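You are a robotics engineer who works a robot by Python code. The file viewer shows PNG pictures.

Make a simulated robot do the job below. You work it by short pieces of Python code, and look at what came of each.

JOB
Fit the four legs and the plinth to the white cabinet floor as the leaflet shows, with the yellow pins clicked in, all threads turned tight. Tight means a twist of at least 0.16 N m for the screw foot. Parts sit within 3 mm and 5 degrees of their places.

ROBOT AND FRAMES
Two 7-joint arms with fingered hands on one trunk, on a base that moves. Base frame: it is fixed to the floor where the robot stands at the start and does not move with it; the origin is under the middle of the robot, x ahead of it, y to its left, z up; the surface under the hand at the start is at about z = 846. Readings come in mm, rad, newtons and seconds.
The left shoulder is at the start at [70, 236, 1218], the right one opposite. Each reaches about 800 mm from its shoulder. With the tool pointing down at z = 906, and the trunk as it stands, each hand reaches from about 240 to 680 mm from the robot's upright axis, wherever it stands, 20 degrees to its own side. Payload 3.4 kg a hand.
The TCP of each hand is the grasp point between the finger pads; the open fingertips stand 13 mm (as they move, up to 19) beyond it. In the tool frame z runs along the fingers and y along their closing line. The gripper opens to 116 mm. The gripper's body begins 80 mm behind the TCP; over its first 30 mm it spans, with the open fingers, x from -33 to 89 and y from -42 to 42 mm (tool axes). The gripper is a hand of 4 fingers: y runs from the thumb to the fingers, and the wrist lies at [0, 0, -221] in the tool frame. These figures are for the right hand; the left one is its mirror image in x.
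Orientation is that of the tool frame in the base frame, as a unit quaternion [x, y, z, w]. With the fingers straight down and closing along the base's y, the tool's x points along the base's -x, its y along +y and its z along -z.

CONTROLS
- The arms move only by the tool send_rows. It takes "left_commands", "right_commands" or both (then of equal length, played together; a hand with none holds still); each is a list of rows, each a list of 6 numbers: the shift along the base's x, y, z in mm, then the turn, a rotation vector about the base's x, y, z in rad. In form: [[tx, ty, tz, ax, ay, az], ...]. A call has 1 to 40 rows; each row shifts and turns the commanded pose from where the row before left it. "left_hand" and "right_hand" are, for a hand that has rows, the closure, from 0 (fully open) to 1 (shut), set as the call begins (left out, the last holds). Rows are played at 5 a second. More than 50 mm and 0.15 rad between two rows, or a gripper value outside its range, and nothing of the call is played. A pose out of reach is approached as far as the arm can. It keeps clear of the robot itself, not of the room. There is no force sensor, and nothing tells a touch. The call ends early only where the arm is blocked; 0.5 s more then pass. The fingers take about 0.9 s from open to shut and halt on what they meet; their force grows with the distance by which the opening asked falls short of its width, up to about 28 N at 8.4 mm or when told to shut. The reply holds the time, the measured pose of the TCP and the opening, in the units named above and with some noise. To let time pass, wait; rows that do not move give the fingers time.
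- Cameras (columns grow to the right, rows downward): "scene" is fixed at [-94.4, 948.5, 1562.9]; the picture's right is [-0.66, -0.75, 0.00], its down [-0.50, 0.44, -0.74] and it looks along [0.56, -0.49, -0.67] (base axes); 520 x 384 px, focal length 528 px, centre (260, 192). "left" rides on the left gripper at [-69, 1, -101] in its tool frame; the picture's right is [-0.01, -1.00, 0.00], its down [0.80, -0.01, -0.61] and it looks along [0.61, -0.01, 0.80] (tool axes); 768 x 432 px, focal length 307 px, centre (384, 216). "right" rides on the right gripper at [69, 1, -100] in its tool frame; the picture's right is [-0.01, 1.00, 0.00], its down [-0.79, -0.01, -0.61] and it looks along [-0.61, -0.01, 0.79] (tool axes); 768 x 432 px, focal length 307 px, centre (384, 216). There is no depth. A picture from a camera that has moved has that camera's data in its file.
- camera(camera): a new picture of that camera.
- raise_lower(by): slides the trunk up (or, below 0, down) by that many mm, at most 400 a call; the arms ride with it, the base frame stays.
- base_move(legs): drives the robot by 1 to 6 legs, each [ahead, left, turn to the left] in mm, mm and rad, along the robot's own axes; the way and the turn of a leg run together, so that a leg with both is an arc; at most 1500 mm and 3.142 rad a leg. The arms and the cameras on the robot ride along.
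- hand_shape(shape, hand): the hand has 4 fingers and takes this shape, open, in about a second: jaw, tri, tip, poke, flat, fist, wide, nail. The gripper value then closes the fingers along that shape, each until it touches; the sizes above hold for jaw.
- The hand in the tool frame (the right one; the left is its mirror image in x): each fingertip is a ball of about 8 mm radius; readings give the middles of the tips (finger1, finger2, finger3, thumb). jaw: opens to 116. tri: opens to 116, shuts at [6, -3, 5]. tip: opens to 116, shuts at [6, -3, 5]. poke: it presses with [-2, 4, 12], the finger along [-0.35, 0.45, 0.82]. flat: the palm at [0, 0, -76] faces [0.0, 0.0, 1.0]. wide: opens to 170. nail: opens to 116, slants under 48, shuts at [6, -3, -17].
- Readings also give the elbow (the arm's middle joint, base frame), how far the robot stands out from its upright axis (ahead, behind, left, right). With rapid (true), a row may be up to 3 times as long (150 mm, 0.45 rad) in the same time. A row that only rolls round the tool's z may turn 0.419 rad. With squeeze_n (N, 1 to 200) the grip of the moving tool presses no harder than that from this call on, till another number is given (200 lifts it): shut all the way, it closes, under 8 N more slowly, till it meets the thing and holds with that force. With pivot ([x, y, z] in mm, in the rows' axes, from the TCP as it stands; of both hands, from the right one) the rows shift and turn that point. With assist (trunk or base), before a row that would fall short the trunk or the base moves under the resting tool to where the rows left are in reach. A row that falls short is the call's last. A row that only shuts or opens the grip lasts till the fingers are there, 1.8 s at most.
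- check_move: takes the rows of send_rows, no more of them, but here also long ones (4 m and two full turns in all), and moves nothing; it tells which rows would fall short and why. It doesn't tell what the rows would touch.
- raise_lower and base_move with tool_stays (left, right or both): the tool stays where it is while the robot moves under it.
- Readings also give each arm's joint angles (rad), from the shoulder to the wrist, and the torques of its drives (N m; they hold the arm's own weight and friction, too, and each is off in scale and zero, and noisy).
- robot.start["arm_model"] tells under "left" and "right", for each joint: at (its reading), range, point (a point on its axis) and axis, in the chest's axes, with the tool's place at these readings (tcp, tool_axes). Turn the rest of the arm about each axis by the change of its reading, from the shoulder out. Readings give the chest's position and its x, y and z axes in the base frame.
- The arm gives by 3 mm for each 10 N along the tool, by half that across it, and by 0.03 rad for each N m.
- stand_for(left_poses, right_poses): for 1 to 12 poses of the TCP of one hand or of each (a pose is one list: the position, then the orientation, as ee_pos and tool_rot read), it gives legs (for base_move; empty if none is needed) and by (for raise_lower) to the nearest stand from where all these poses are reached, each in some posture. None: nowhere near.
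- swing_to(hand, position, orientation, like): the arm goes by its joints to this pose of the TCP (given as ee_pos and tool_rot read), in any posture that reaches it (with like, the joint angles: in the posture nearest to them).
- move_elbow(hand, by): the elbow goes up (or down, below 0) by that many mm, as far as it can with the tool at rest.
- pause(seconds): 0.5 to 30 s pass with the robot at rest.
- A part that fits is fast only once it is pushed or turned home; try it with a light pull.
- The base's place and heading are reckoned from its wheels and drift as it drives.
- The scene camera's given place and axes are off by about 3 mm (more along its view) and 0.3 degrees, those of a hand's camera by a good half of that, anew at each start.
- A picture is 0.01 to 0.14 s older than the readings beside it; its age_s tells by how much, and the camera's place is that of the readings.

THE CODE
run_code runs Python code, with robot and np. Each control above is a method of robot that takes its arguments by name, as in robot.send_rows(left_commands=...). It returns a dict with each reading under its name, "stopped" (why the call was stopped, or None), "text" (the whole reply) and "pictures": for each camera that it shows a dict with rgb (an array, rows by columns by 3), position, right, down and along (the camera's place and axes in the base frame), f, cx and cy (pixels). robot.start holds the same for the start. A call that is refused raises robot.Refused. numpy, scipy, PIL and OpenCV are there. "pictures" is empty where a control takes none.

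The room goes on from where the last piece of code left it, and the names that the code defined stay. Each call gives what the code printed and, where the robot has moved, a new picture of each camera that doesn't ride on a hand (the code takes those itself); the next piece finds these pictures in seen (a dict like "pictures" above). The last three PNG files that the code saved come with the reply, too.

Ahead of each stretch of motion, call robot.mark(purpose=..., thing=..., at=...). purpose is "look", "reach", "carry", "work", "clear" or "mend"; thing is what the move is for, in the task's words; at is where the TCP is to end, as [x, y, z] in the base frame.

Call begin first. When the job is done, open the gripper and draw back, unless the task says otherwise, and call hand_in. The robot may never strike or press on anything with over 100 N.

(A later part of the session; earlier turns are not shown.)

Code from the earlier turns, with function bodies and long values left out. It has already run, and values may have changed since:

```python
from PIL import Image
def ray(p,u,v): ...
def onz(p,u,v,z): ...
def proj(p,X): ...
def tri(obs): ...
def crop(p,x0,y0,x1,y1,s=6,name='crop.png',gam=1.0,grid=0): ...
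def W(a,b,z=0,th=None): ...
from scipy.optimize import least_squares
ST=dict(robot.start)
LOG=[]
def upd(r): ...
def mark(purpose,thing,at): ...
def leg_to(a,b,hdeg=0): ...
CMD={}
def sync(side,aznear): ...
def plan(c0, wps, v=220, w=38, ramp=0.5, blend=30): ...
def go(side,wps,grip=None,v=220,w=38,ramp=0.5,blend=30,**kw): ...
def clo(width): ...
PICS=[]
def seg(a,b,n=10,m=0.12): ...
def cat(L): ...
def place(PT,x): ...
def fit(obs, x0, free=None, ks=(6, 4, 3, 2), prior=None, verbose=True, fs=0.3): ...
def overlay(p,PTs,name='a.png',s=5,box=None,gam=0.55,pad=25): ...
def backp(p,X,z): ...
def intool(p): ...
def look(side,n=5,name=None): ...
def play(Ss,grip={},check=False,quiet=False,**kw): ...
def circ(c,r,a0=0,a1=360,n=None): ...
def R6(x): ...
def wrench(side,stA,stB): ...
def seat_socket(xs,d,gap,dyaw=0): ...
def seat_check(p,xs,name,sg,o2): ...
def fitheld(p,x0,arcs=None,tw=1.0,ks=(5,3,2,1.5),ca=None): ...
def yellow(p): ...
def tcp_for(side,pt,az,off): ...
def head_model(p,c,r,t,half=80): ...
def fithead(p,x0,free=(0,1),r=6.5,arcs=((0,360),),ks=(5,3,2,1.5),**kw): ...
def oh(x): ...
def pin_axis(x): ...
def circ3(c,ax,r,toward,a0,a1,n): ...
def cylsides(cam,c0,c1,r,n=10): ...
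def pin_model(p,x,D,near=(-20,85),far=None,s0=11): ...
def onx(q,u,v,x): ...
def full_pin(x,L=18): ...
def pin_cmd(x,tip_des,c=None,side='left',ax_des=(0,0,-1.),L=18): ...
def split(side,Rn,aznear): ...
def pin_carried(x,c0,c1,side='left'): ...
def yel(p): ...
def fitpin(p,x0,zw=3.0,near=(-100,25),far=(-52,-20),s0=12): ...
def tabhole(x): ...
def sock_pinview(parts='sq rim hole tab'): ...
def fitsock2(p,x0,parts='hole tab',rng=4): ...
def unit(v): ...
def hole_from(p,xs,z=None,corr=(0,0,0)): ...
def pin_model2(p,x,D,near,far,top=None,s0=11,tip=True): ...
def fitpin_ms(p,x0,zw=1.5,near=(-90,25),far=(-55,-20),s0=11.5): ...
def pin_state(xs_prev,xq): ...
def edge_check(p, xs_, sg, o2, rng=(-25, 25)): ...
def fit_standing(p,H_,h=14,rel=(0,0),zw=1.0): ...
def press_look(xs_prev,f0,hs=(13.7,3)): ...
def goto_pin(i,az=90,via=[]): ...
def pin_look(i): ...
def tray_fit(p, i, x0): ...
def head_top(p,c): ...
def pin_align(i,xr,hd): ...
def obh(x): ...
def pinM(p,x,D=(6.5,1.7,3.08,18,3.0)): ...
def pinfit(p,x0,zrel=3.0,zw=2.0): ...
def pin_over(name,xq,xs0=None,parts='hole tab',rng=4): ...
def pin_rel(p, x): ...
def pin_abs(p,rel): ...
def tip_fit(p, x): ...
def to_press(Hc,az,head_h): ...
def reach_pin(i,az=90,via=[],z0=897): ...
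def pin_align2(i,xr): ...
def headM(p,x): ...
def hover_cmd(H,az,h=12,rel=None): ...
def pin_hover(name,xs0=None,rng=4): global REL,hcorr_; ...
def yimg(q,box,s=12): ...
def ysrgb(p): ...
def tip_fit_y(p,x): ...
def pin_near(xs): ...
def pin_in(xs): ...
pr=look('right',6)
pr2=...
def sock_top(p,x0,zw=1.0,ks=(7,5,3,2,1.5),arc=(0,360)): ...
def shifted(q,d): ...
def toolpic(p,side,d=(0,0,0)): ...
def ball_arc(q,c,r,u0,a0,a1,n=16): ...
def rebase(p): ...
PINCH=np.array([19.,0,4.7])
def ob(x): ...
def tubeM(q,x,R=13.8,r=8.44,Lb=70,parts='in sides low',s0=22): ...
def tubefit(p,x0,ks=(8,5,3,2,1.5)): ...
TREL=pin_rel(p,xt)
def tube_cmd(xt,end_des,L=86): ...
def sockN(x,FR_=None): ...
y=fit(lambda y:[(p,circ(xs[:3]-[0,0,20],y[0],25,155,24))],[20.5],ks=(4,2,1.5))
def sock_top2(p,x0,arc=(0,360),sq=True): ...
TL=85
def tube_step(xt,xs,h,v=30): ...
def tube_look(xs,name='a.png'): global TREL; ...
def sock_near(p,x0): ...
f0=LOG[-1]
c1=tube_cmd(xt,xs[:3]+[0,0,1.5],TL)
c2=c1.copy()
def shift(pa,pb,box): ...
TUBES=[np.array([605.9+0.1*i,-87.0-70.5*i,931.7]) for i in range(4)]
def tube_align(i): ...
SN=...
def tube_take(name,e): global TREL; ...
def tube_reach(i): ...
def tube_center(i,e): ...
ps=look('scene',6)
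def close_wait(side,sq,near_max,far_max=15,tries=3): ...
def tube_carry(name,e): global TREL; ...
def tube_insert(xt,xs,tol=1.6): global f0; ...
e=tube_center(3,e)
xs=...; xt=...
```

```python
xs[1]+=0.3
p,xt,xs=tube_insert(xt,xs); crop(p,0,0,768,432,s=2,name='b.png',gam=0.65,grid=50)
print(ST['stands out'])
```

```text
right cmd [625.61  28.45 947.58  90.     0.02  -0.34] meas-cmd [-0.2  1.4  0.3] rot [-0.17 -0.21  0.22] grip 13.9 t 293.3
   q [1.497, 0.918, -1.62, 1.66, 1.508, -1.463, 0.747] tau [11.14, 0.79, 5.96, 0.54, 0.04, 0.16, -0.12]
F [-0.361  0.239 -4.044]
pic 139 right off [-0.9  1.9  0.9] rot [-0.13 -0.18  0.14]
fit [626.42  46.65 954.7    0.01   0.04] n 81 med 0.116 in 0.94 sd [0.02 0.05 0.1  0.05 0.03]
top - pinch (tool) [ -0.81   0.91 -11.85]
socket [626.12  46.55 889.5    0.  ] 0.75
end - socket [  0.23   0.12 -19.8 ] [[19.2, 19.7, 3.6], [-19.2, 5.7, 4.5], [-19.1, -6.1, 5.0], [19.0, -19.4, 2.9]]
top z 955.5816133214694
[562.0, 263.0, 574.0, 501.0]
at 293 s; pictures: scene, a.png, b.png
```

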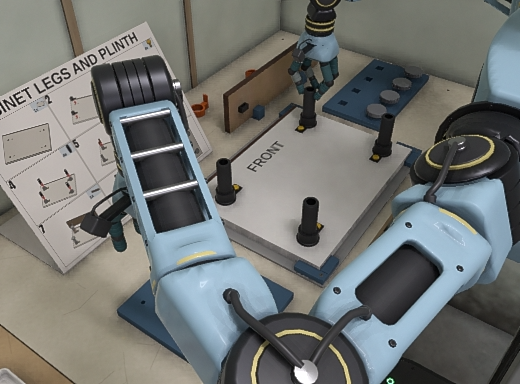

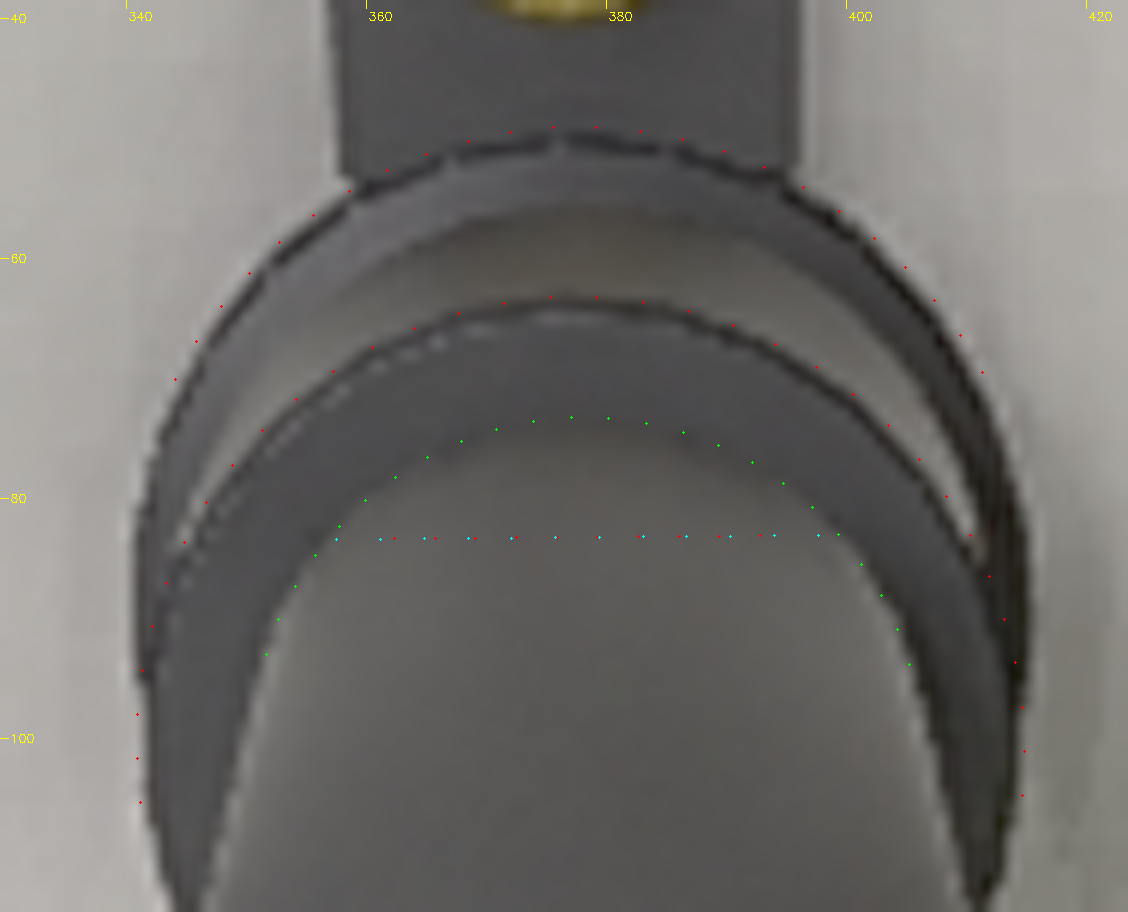

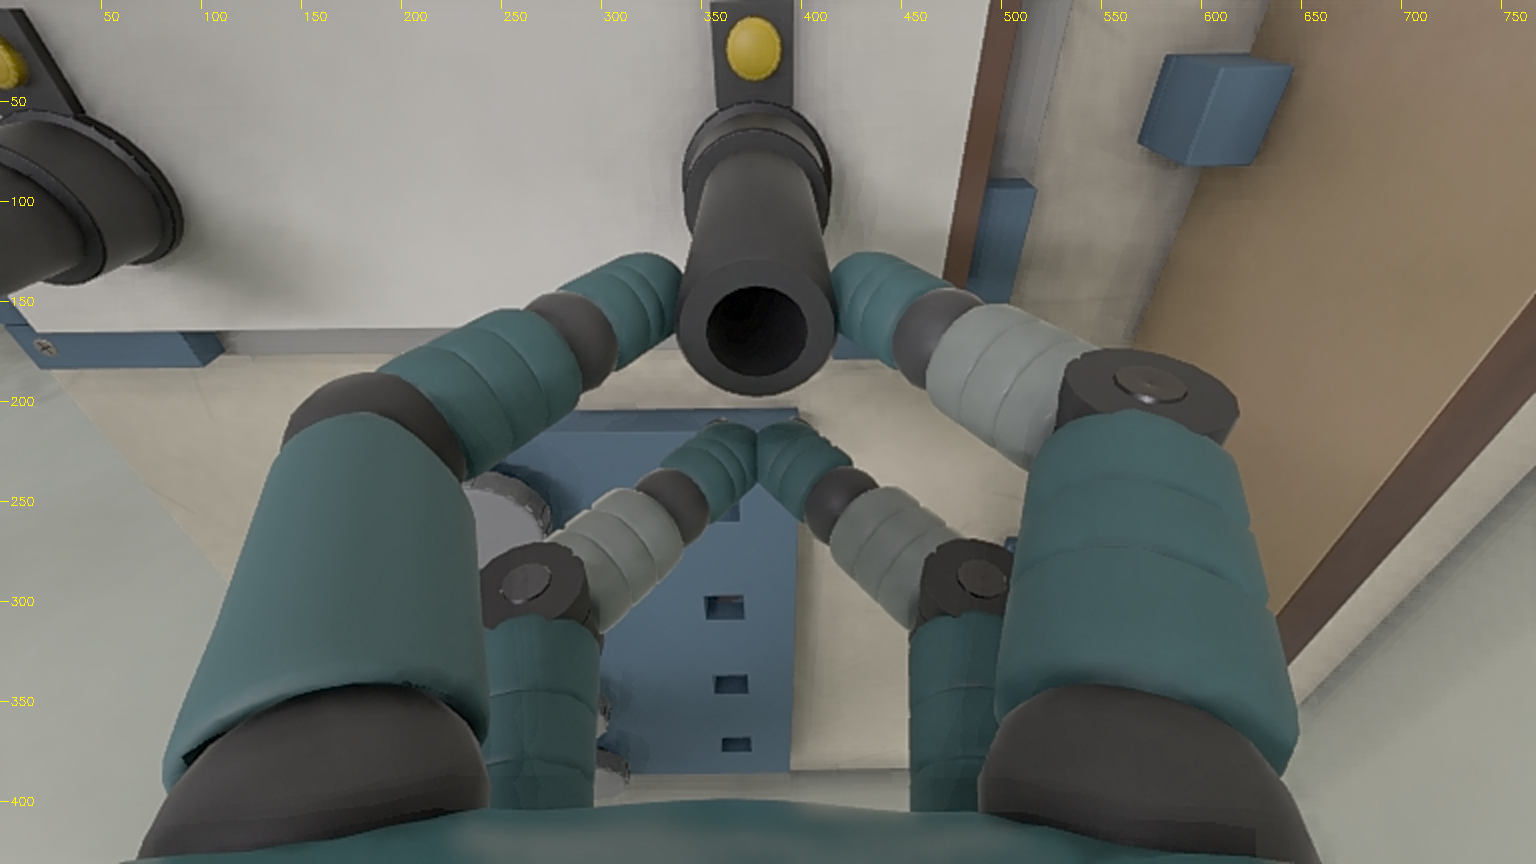

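```python
def azline(q,u,v):
    d=ray(q,u,v); return q['position'][:2]+q['off'][:2],unit(d[:2])
def inter(l1,l2):
    s=np.linalg.solve(np.c_[l1[1],-l2[1]],l2[0]-l1[0]); return l1[0]+s[0]*l1[1]
A,B=PICS[107],PICS[112]
crop(A,0,100,300,432,s=3,name='a.png',gam=0.7,grid=20); crop(B,0,0,300,332,s=3,name='b.png',gam=0.6,grid=20)
for u,v in ((0,280),(0,222),(0,62),(0,20)):
    o,d=azline(B,u,v); print('R',u,v,o,d)
for u,v in ((82,298),(0,290),(130,340)):
    o,d=azline(A,u,v); print('L',u,v,o,d)
print('table edge',onz(A,262,120,840),onz(B,260,70,840))
Image.fromarray(np.concatenate([crop(pr,375,200,435,250,s=10,name=None,gam=0.7,grid=10),crop(pr2,380,210,440,260,s=10,name=None,gam=0.7,grid=10)],1)).save('c.png')
```

```text
R 0 280 [436.045 409.   ] [-0.853 -0.522]
R 0 222 [436.045 409.   ] [-0.897 -0.443]
R 0 62 [436.045 409.   ] [-0.987 -0.161]
R 0 20 [436.045 409.   ] [-0.997 -0.076]
L 82 298 [486.854 720.896] [-0.751 -0.661]
L 0 290 [486.854 720.896] [-0.828 -0.561]
L 130 340 [486.854 720.896] [-0.645 -0.764]
table edge [356.701 597.368 840.   ] [351.317 355.439 840.   ]
at 293 s; pictures: a.png, b.png, c.png
```

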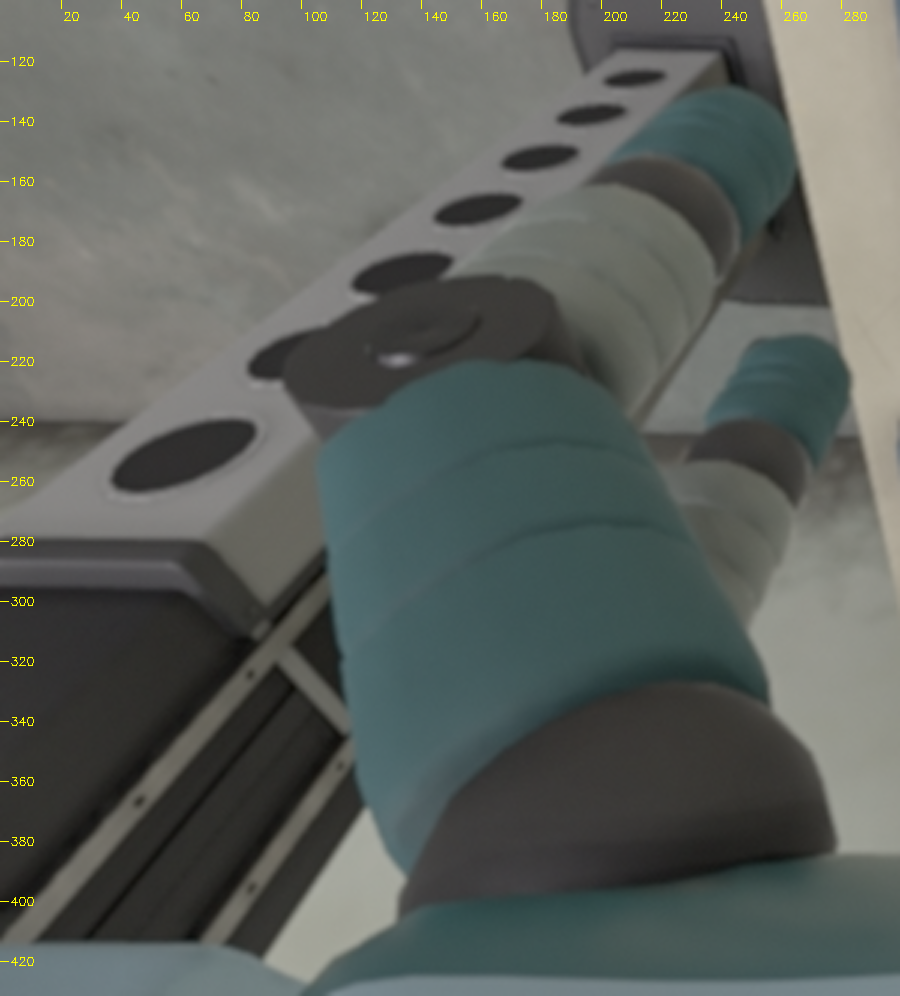

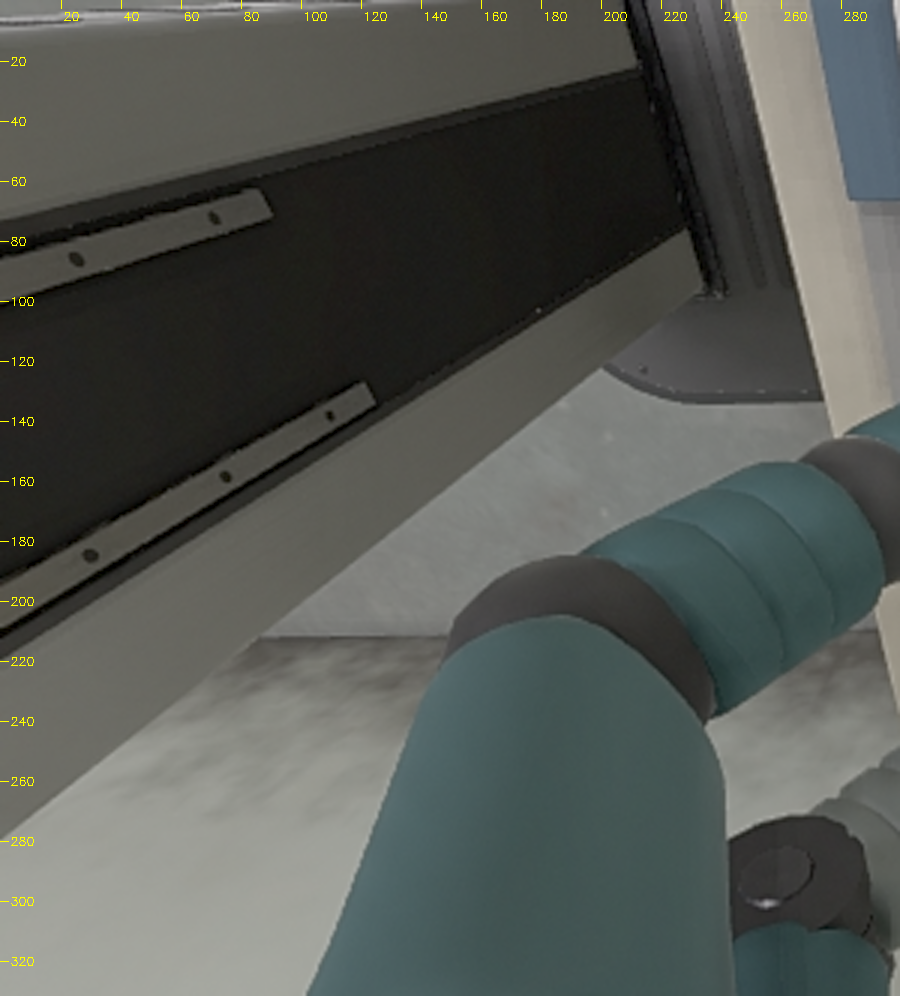

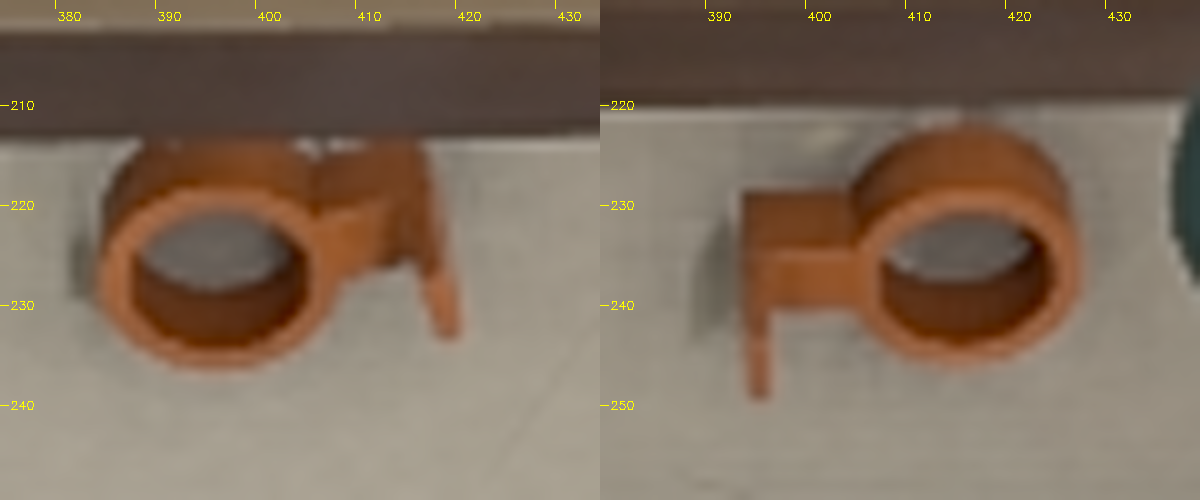

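```python
def world(q,d=(0,0,0)):
    q2=dict(q); q2['position']=q['position']+q['off']+np.array(d); return q2
for q in (pr,pr2,PICS[1]): rebase(q)
# put the far pictures into the present frame by the front-right socket (meas. 625.2,48.5)
def reg(q):
    w=world(q); x,_=sock_top2(w,np.r_[backp(w,sock_top(w,np.r_[624,47.5,890,90],zw=0.1)[0][:3],890.5),0]); print(x[:2]); return world(q,[625.2-x[0],48.5-x[1],0])
W1,W2=reg(pr),reg(pr2)
for nm,q,pts in (('W2',W2,{'ring1 top':(416.2,237.3,858),'plinth top back L':(456,220,930),'top front L':(454.5,209.5,930),'bottom front L':(442,166,841),'top back R':(99,221,930),'top front R':(93,213,930),'bottom front R':(147,168.5,841)}),
                 ('W1',W1,{'ring2 top':(396,227.3,858),'top back R':(261.5,215,930),'top front R':(259,204.5,930),'bottom front L':(580,158,841)})):
    for k,(u,v,z) in pts.items(): print(nm,k,np.round(onz(q,u,v,z),1))
print('top front R tri',tri([(W2,93,213),(W1,259,204.5)]),'bottom L',tri([(W2,442,166),(W1,580,158)]))
for k in (112,130,139):
    crop(PICS[k],600,150,768,432,s=3,name='t%d.png'%k,gam=0.7,grid=20)
```

```text
fit [624.22  45.01 892.08  90.04] n 101 med 0.208 in 0.89 sd [0.21 0.59 1.25 0.72]
[624.471  45.622]
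fit [623.19  47.98 896.18  90.73] n 101 med 0.171 in 0.9 sd [0.15 0.1  0.75 0.65]
[624.25   47.364]
W2 ring1 top [883.9 134.8 858. ]
W2 plinth top back L [792.4 170.8 930. ]
W2 top front L [776.7 166.9 930. ]
W2 bottom front L [767.7 165.1 841. ]
W2 top back R [ 790.  -256.8  930. ]
W2 top front R [ 778. -257.  930.]
W2 bottom front R [ 768.3 -242.9  841. ]
W1 ring2 top [872.5 -80.6 858. ]
W1 top back R [ 790.9 -243.6  930. ]
W1 top front R [ 775.6 -242.6  930. ]
W1 bottom front L [767.7 169.3 841. ]
top front R tri (array([ 761.883, -232.464,  950.453]), [array([-0.06, -0.6 ]), array([0.05, 0.61])]) bottom L (array([763.202, 163.285, 849.437]), [array([0.  , 0.05]), array([ 0.  , -0.05])])
at 293 s; pictures: t112.png, t130.png, t139.png
```

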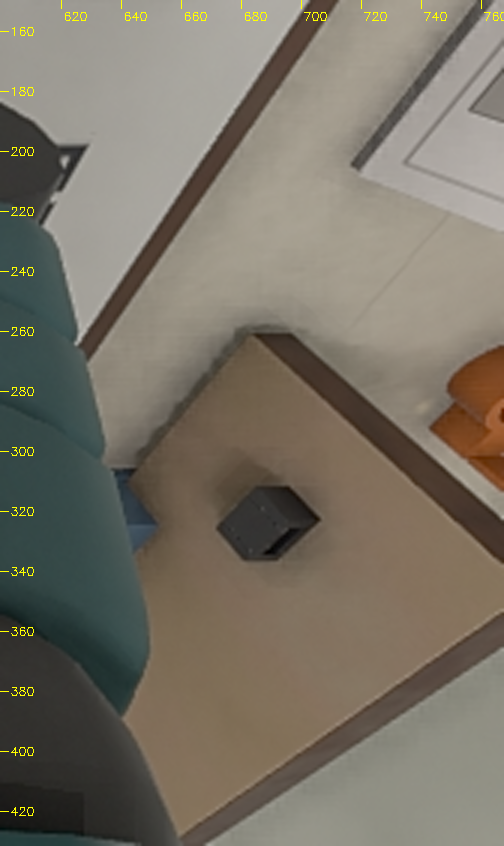

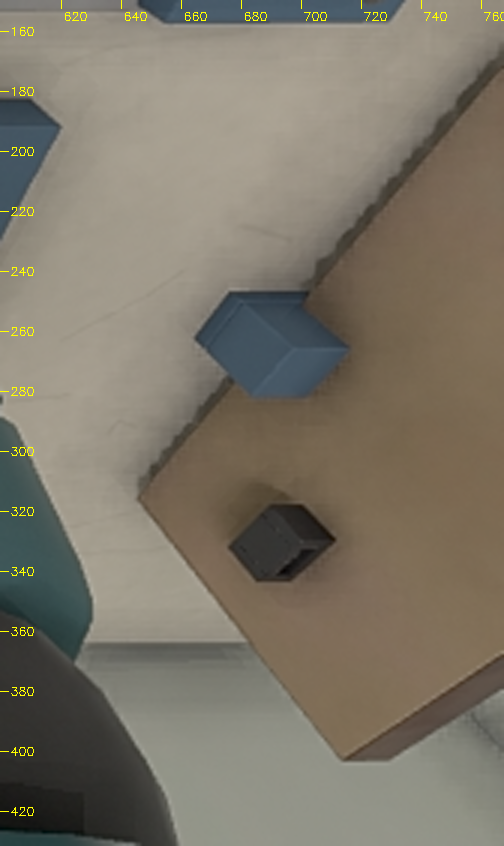

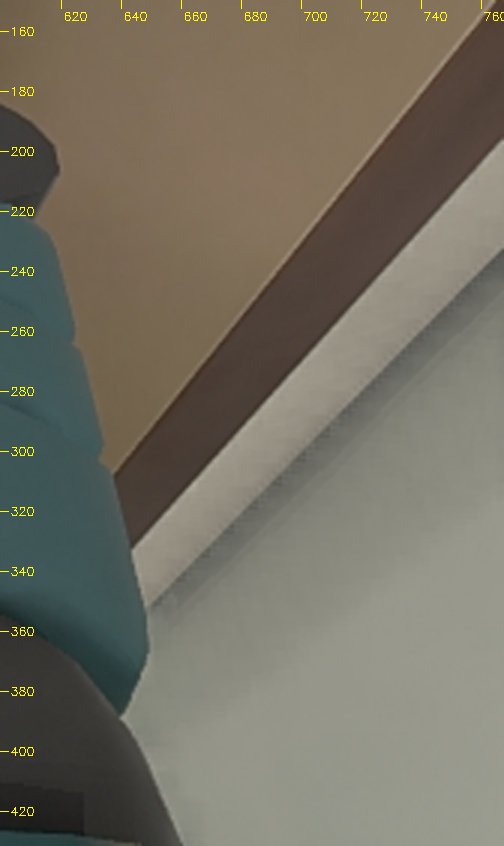

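```python
V={k:world(PICS[k]) for k in (109,110,112,130,139)}; V['W1']=W1; V['W2']=W2
# corner observations: (picture,u,v,(face 0 front/1 back, end 0 right/1 left, level 0 bottom/1 top))
O=[('W2',454.5,209.5,(0,1,1)),('W2',456,220,(1,1,1)),('W2',442,166,(0,1,0)),('W2',93,213,(0,0,1)),('W2',147,168.5,(0,0,0)),
   ('W1',259,204.5,(0,0,1)),('W1',261.5,215,(1,0,1)),('W1',580,158,(0,1,0)),
   (112,683.5,261,(0,1,0)),(112,695.5,260.5,(1,1,0)),(130,645.7,315.5,(0,0,0)),(130,714,402.5,(0,0,1)),(130,729,403,(1,0,1)),(110,650,403,(0,0,1)),(110,676,402.5,(1,0,1))]
def corner(x,k): return np.array([x[0]+x[1]*k[0],x[2]+x[3]*k[1],x[4]+x[5]*k[2]])+[x[6]*(k[1]-.5),0,0]
s=least_squares(lambda x:np.concatenate([proj(V[n],corner(x,k))-[u,v] for n,u,v,k in O]),[763,16,-235,400,845,105,0],loss='soft_l1'); PLX=s.x; print(np.round(s.x,1),np.round(s.fun,1))
print('loop L top outer corners',tri([(W2,402,180),(V[112],682.5,336.3)]),tri([(W2,423.3,180),(V[112],693.5,324.5)]))
print('loop R',tri([(W1,295.5,175),(V[130],685,343)]))
crop(pr2,392,165,432,195,s=20,name='a.png',gam=0.5,grid=5); crop(PICS[112],665,305,715,345,s=16,name='b.png',gam=0.5,grid=5); crop(PICS[130],668,310,718,350,s=16,name='c.png',gam=0.5,grid=5)
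```

```text
[ 763.1   14.6 -234.8  397.6  849.    98.5   -0.3] [ 1.  -0.6 -2.3 -0.6 -0.4 -0.3  0.6 -1.2  0.7 -0.4 -0.9  0.1  0.1  0.3 -0.5 -0.4  0.2 -0.3  1.6  0.   0.3  0.  -0.  -0.1 -0.  -0.6  0.4  0.3 -0.4  0.7]
loop L top outer corners (array([751.79 , 105.999, 904.064]), [array([0.01, 0.03]), array([-0.05, -0.01])]) (array([749.373, 130.214, 905.918]), [array([-0.6 , -1.08]), array([2.04, 0.23])])
loop R (array([ 751.54 , -202.553,  903.603]), [array([-0.67, -0.69]), array([ 1.35, -0.15])])
at 293 s; pictures: a.png, b.png, c.png
```

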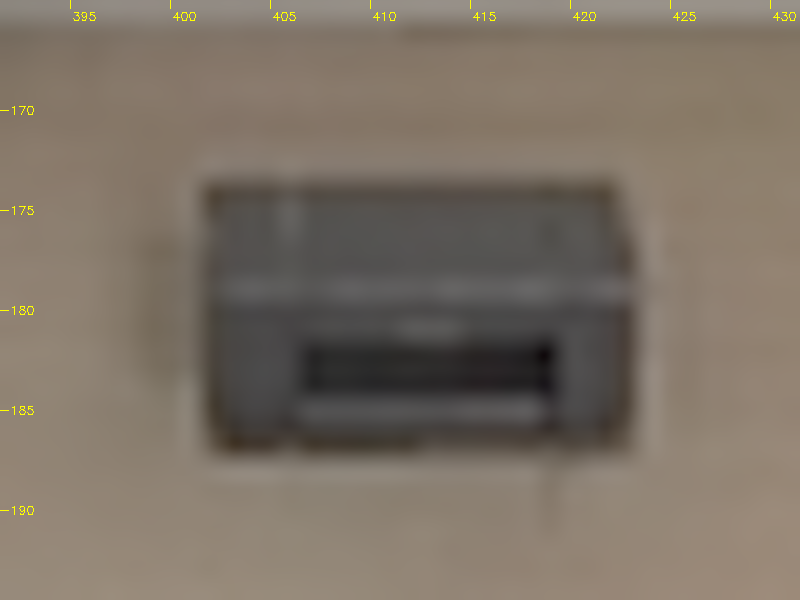

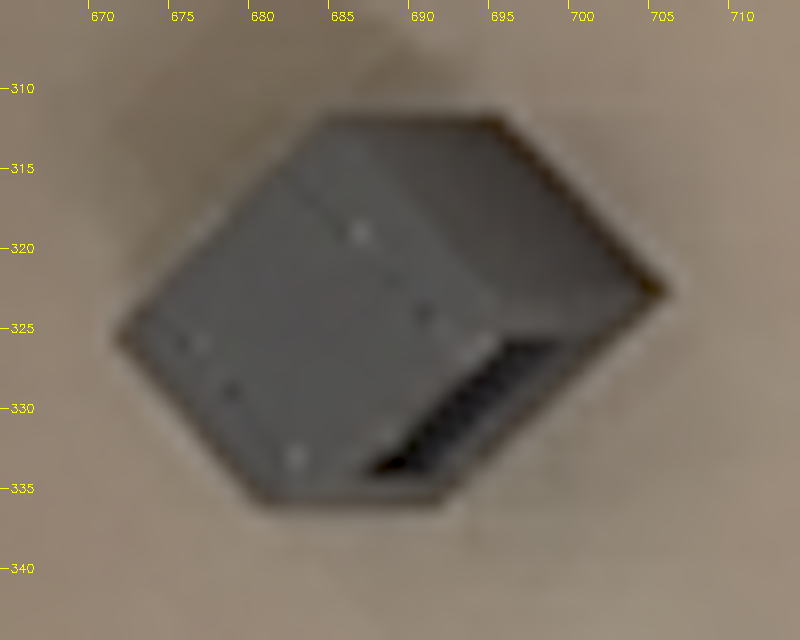

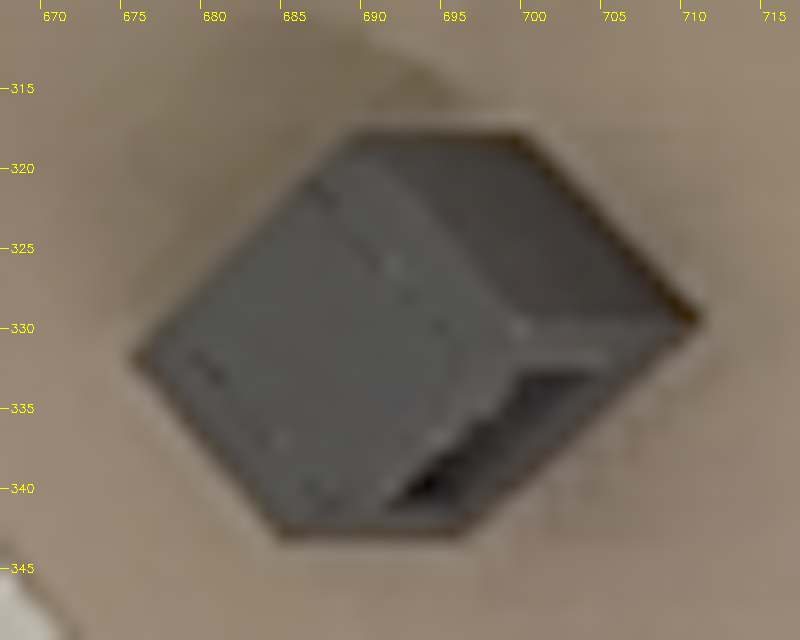

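```python
c=CMD['right']; tgt=[719,134,995,90,0,0]
S=plan(c,[dict(c=[c[0],c[1],995,90,0,0],v=110,r=22),dict(c=tgt)],v=200,ramp=0.45); S=np.r_[S[:1],S]
mark('clear','tube',W(*tgt[:3])); play({'right':S},{'right':clo(50)},squeeze_n=10)
mark('reach','orange clip',W(879,134,862))
r=upd(robot.base_move(legs=[leg_to(280,280)])); print(r['stopped'],ST['robot x, y, heading'])
sync('left',90); sync('right',90); print(CMD)
p=look('right',4,'a.png'); pl=look('left',4,'b.png')
```

```text
right cmd [719. 134. 995.  90.   0.   0.] meas-cmd [-0.7  1.9 -0.8] rot [-0.28  0.36  0.06] grip 50.7 t 297.4
   q [1.559, 0.374, -1.559, 1.021, 1.557, -1.574, 0.649] tau [16.45, 0.56, 5.5, 0.5, -0.03, 0.13, -0.14]
None [206.3, 344.2, 0.249]
{'left': array([ 650.261,  653.705, 1070.4  ,   90.863,    0.019,    0.161]), 'right': array([879.905, 138.341, 992.3  ,  90.13 ,  -0.192,   0.431])}
pic 140 right off [-0.6 -0.7  0.8] rot [ 0.02 -0.03 -0.05]
pic 141 left off [ 0.5 -0.9 -0.4] rot [ 0.05  0.07 -0.04]
at 299 s; pictures: scene, a.png, b.png
```

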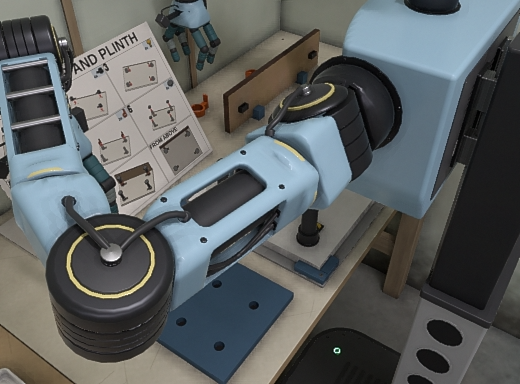

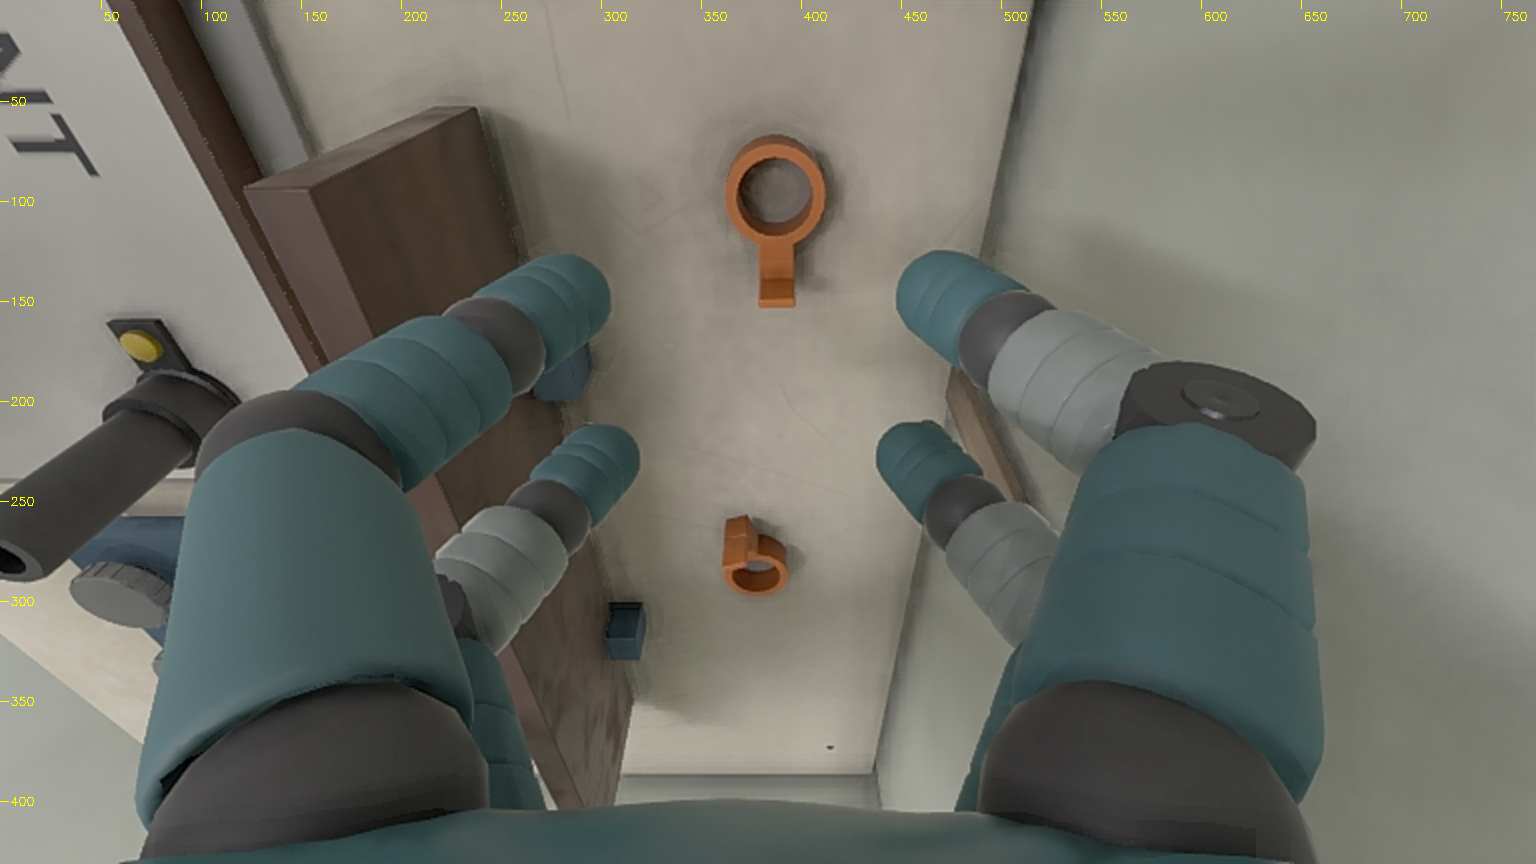

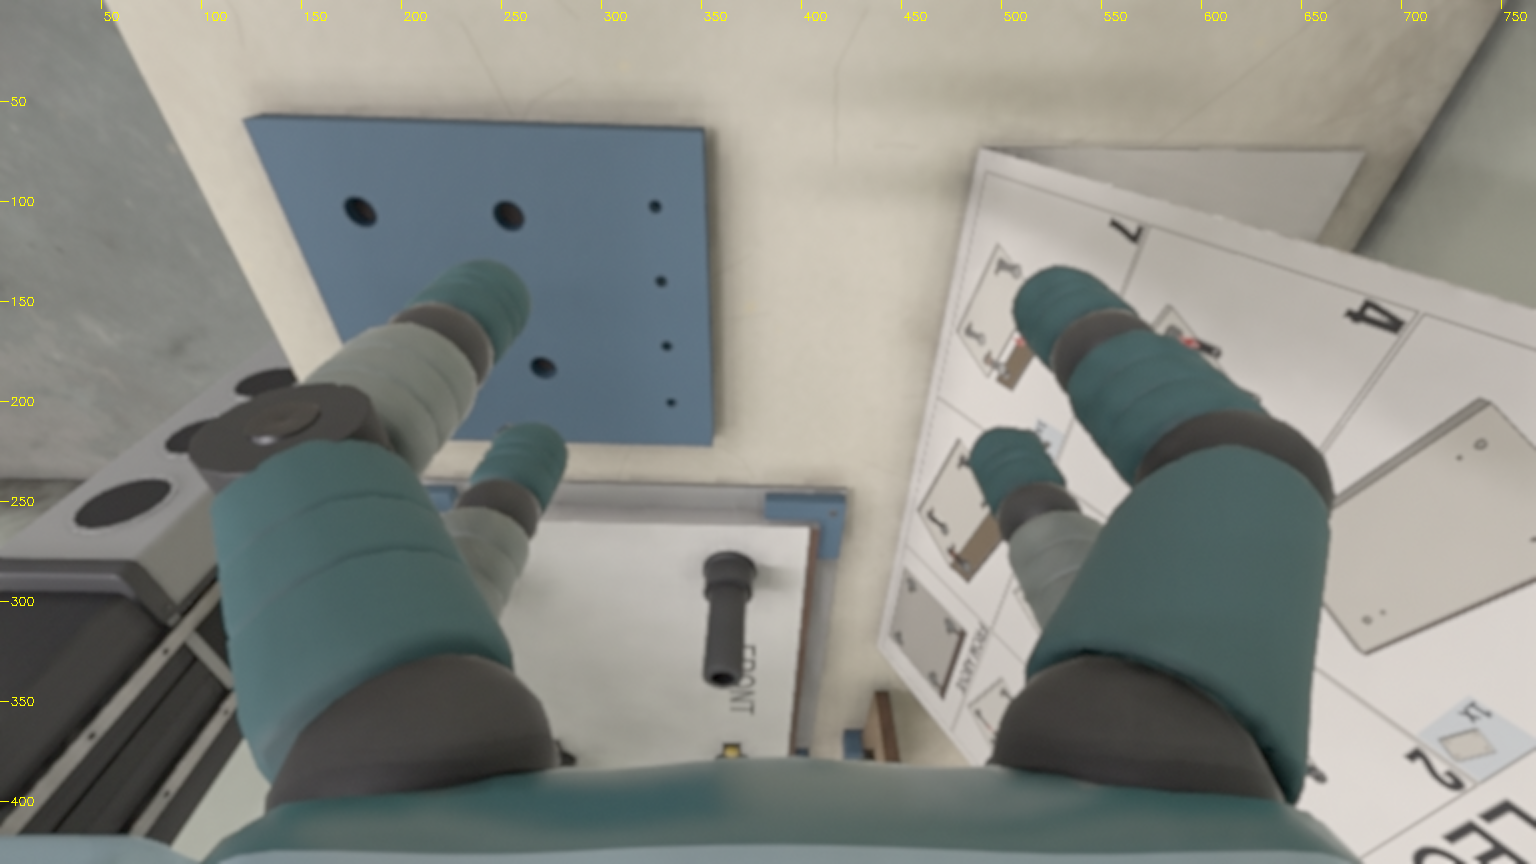

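```python
wl=world(pl); print('leaflet bottom right',onz(wl,439,323,846),'left',onz(wl,489.5,74,846),'FL tube top',onz(wl,360.8,338.5,956))
print('leaflet in W2',onz(W2,486,176,846),onz(W2,510,240,846))
crop(p,352,58,424,162,s=10,name='a.png',gam=0.7,grid=10); crop(p,350,250,405,305,s=16,name='b.png',gam=0.7,grid=10)
print('FR tube',onz(p,5,277,956), 'FR pin',onz(p,70,172,871))
print('plinth',onz(p,122.5,93,947.5),onz(p,154,93.5,947.5),onz(p,238,53,847))
```

```text
leaflet bottom right [760.11  232.769 846.   ] left [753.822 652.18  846.   ] FL tube top [628.174 362.304 956.   ]
leaflet in W2 [781.194 227.262 846.   ] [901.994 290.457 846.   ]
FR tube [632.316  51.837 956.   ] FR pin [625.071  82.422 871.   ]
plinth [764.828 165.85  947.5  ] [778.983 165.563 947.5  ] [778.242 164.708 847.   ]
at 299 s; pictures: a.png, b.png
```

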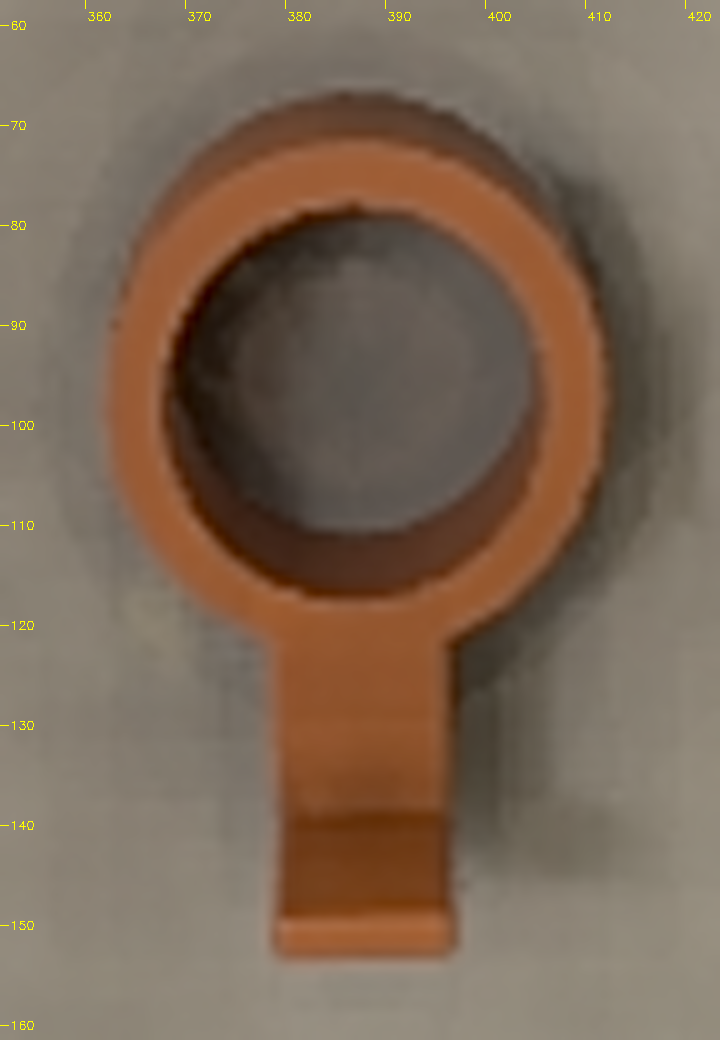

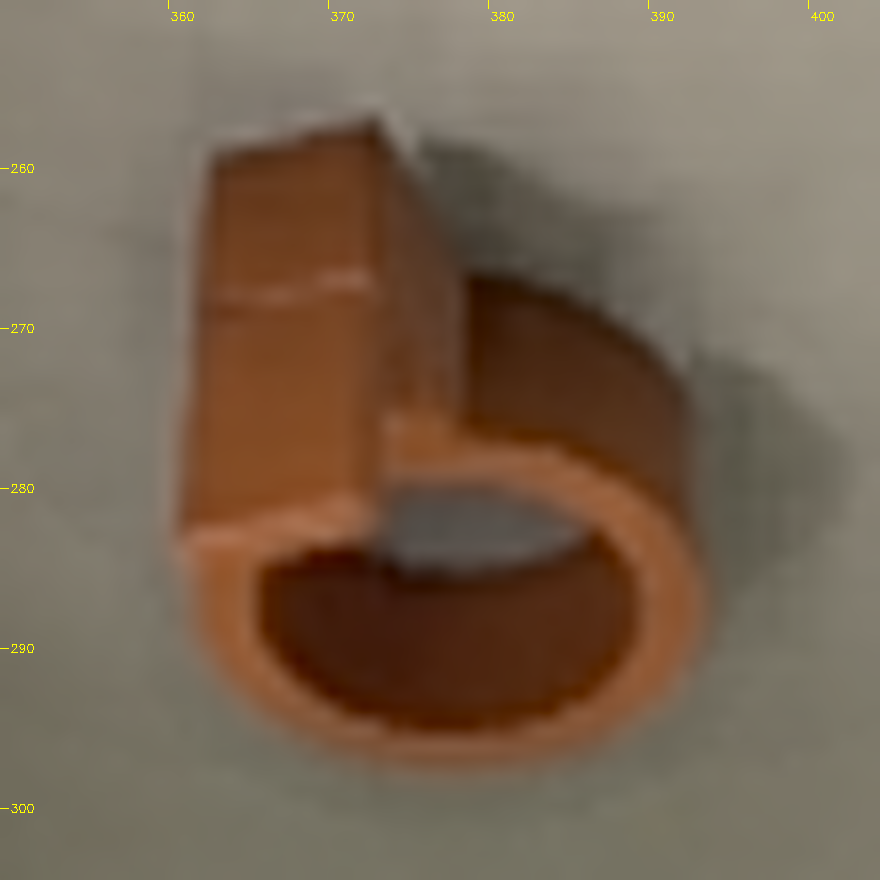

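```python
ps2=look('scene',8)
print('leaflet shift',shift(ps,ps2,[150,110,215,175]),shift(ps,ps2,[125,55,170,100]))
Image.fromarray(np.concatenate([crop(q,110,0,250,180,s=4,name=None,gam=0.8) for q in (ps,ps2)],1)).save('c.png')
def clipE(D,cam,x,parts=None):
    # edges of a clip in its own frame: origin at the ring's top centre, arm along +x
    ri,ro,h,w,l0,l1,hb=D; Rm=R6(np.r_[x[:4],x[4:6] if len(x)>4 else [0,0]]); v=Rm.T@(cam-np.array(x[:3])); a=np.degrees(np.arctan2(v[1],v[0]))
    E={'in':circ([0,0,0],ri,0,360,48),'out':circ([0,0,0],ro,30,330,44),'low':circ([0,0,-h],ro,a-55,a+55,14),'inlow':circ([0,0,-h],ri,a+130,a+230,12),
       'armL':seg([ro,w,0],[l0,w,0],8),'armR':seg([ro,-w,0],[l0,-w,0],8),'btop1':seg([l1,w,hb],[l1,-w,hb],8),'btop0':seg([l0,w,hb],[l0,-w,hb],8),'bfoot':seg([l0,w,0],[l0,-w,0],8),
       'bL0':seg([l0,w,0],[l0,w,hb],6),'bR0':seg([l0,-w,0],[l0,-w,hb],6),'bL1':seg([l1,w,-h],[l1,w,hb],10),'bR1':seg([l1,-w,-h],[l1,-w,hb],10),'bbot':seg([l1,w,-h],[l1,-w,-h],8),
       'btL':seg([l0,w,hb],[l1,w,hb],3),'btR':seg([l0,-w,hb],[l1,-w,hb],3)}
    return place(cat([E[k] for k in parts.split()]),x)
P1='in out low inlow armL armR btop1 btop0 bfoot bL0 bR0'; P2='in bL1 bR1 bbot btop1 inlow'
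def ob(y):
    D=y[:7]; return [(p,clipE(D,p['position'],np.r_[y[7:9],847+D[2],y[9]],P1)),(p,clipE(D,p['position'],np.r_[y[10:12],847+D[2],y[12]],P2))]
c1=onz(p,386.8,97.7,864); c2=onz(p,377.3,287.3,864)
y=fit(ob,[14.8,19.4,17,7,37,40,19,c1[0],c1[1],-90,c2[0],c2[1],104],ks=(4,3,2,1.5))
CD=y[:7]; overlay(p,[ob(y)[0][1]],'a.png',s=10,pad=8,gam=0.7); overlay(p,[ob(y)[1][1]],'b.png',s=16,pad=8,gam=0.7)
```

```text
Traceback (most recent call last):
  File "code175", line 2, in <module>
    print('leaflet shift',shift(ps,ps2,[150,110,215,175]),shift(ps,ps2,[125,55,170,100]))
                          ~~~~~^^^^^^^^^^^^^^^^^^^^^^^^^^
  File "code157", line 7, in shift
    M=np.eye(2,3,dtype=np.float32); cv2.findTransformECC(g(pa),g(pb),M,cv2.MOTION_TRANSLATION,(3,100,1e-6),None,1); return M[:,2]
                                    ~~~~~~~~~~~~~~~~~~~~^^^^^^^^^^^^^^^^^^^^^^^^^^^^^^^^^^^^^^^^^^^^^^^^^^^^^^^^^^
cv2.error: OpenCV(4.12.0) /io/opencv/modules/video/src/ecc.cpp:589: error: (-7:Iterations do not converge) The algorithm stopped before its convergence. The correlation is going to be minimized. Images may be uncorrelated or non-overlapped in function 'findTransformECC'
at 299 s; pictures: none, as the robot has not moved
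```

```python
for bx in ([160,130,205,165],[122,60,165,95]):
    try: print('leaflet shift',shift(ps,ps2,bx))
    except Exception as e_: print('fail',bx)
Image.fromarray(np.concatenate([crop(q,110,0,250,180,s=4,name=None,gam=0.8) for q in (ps,ps2)],1)).save('c.png')
def clipE(D,cam,x,parts=None):
    # edges of a clip in its own frame: origin at the ring's top centre, arm along +x
    ri,ro,h,w,l0,l1,hb=D; x=np.r_[x,0,0][:6]; Rm=R6(x); v=Rm.T@(cam-np.array(x[:3])); a=np.degrees(np.arctan2(v[1],v[0]))
    E={'in':circ([0,0,0],ri,0,360,48),'out':circ([0,0,0],ro,30,330,44),'low':circ([0,0,-h],ro,a-55,a+55,14),'inlow':circ([0,0,-h],ri,a+130,a+230,12),
       'armL':seg([ro,w,0],[l0,w,0],8),'armR':seg([ro,-w,0],[l0,-w,0],8),'btop1':seg([l1,w,hb],[l1,-w,hb],8),'btop0':seg([l0,w,hb],[l0,-w,hb],8),'bfoot':seg([l0,w,0],[l0,-w,0],8),
       'bL0':seg([l0,w,0],[l0,w,hb],6),'bR0':seg([l0,-w,0],[l0,-w,hb],6),'bL1':seg([l1,w,-h],[l1,w,hb],10),'bR1':seg([l1,-w,-h],[l1,-w,hb],10),'bbot':seg([l1,w,-h],[l1,-w,-h],8),
       'btL':seg([l0,w,hb],[l1,w,hb],3),'btR':seg([l0,-w,hb],[l1,-w,hb],3)}
    return place(cat([E[k] for k in parts.split()]),x)
P1='in out low inlow armL armR btop1 btop0 bfoot bL0 bR0'; P2='in bL1 bR1 bbot btop1 inlow'
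def ob(y):
    D=y[:7]; return [(p,clipE(D,p['position'],np.r_[y[7:9],847+D[2],y[9]],P1)),(p,clipE(D,p['position'],np.r_[y[10:12],847+D[2],y[12]],P2))]
c1=onz(p,386.8,97.7,864); c2=onz(p,377.3,287.3,864)
y=fit(ob,[14.8,19.4,17,7,37,40,19,c1[0],c1[1],-90,c2[0],c2[1],104],ks=(4,3,2,1.5))
CD=y[:7]; overlay(p,[ob(y)[0][1]],'a.png',s=10,pad=8,gam=0.7); overlay(p,[ob(y)[1][1]],'b.png',s=16,pad=8,gam=0.7)
```

```text
leaflet shift [4.444 7.881]
fail [122, 60, 165, 95]
fit [ 13.96  18.01  15.65   6.52  34.76  38.87  17.59 884.15 137.23 -89.32 873.49 -73.13 104.93] n 262 med 0.093 in 0.94 sd [0.01 0.02 0.08 0.04 0.05 0.06 0.09 0.02 0.02 0.08 0.05 0.09 0.13]
at 299 s; pictures: c.png, a.png, b.png
```

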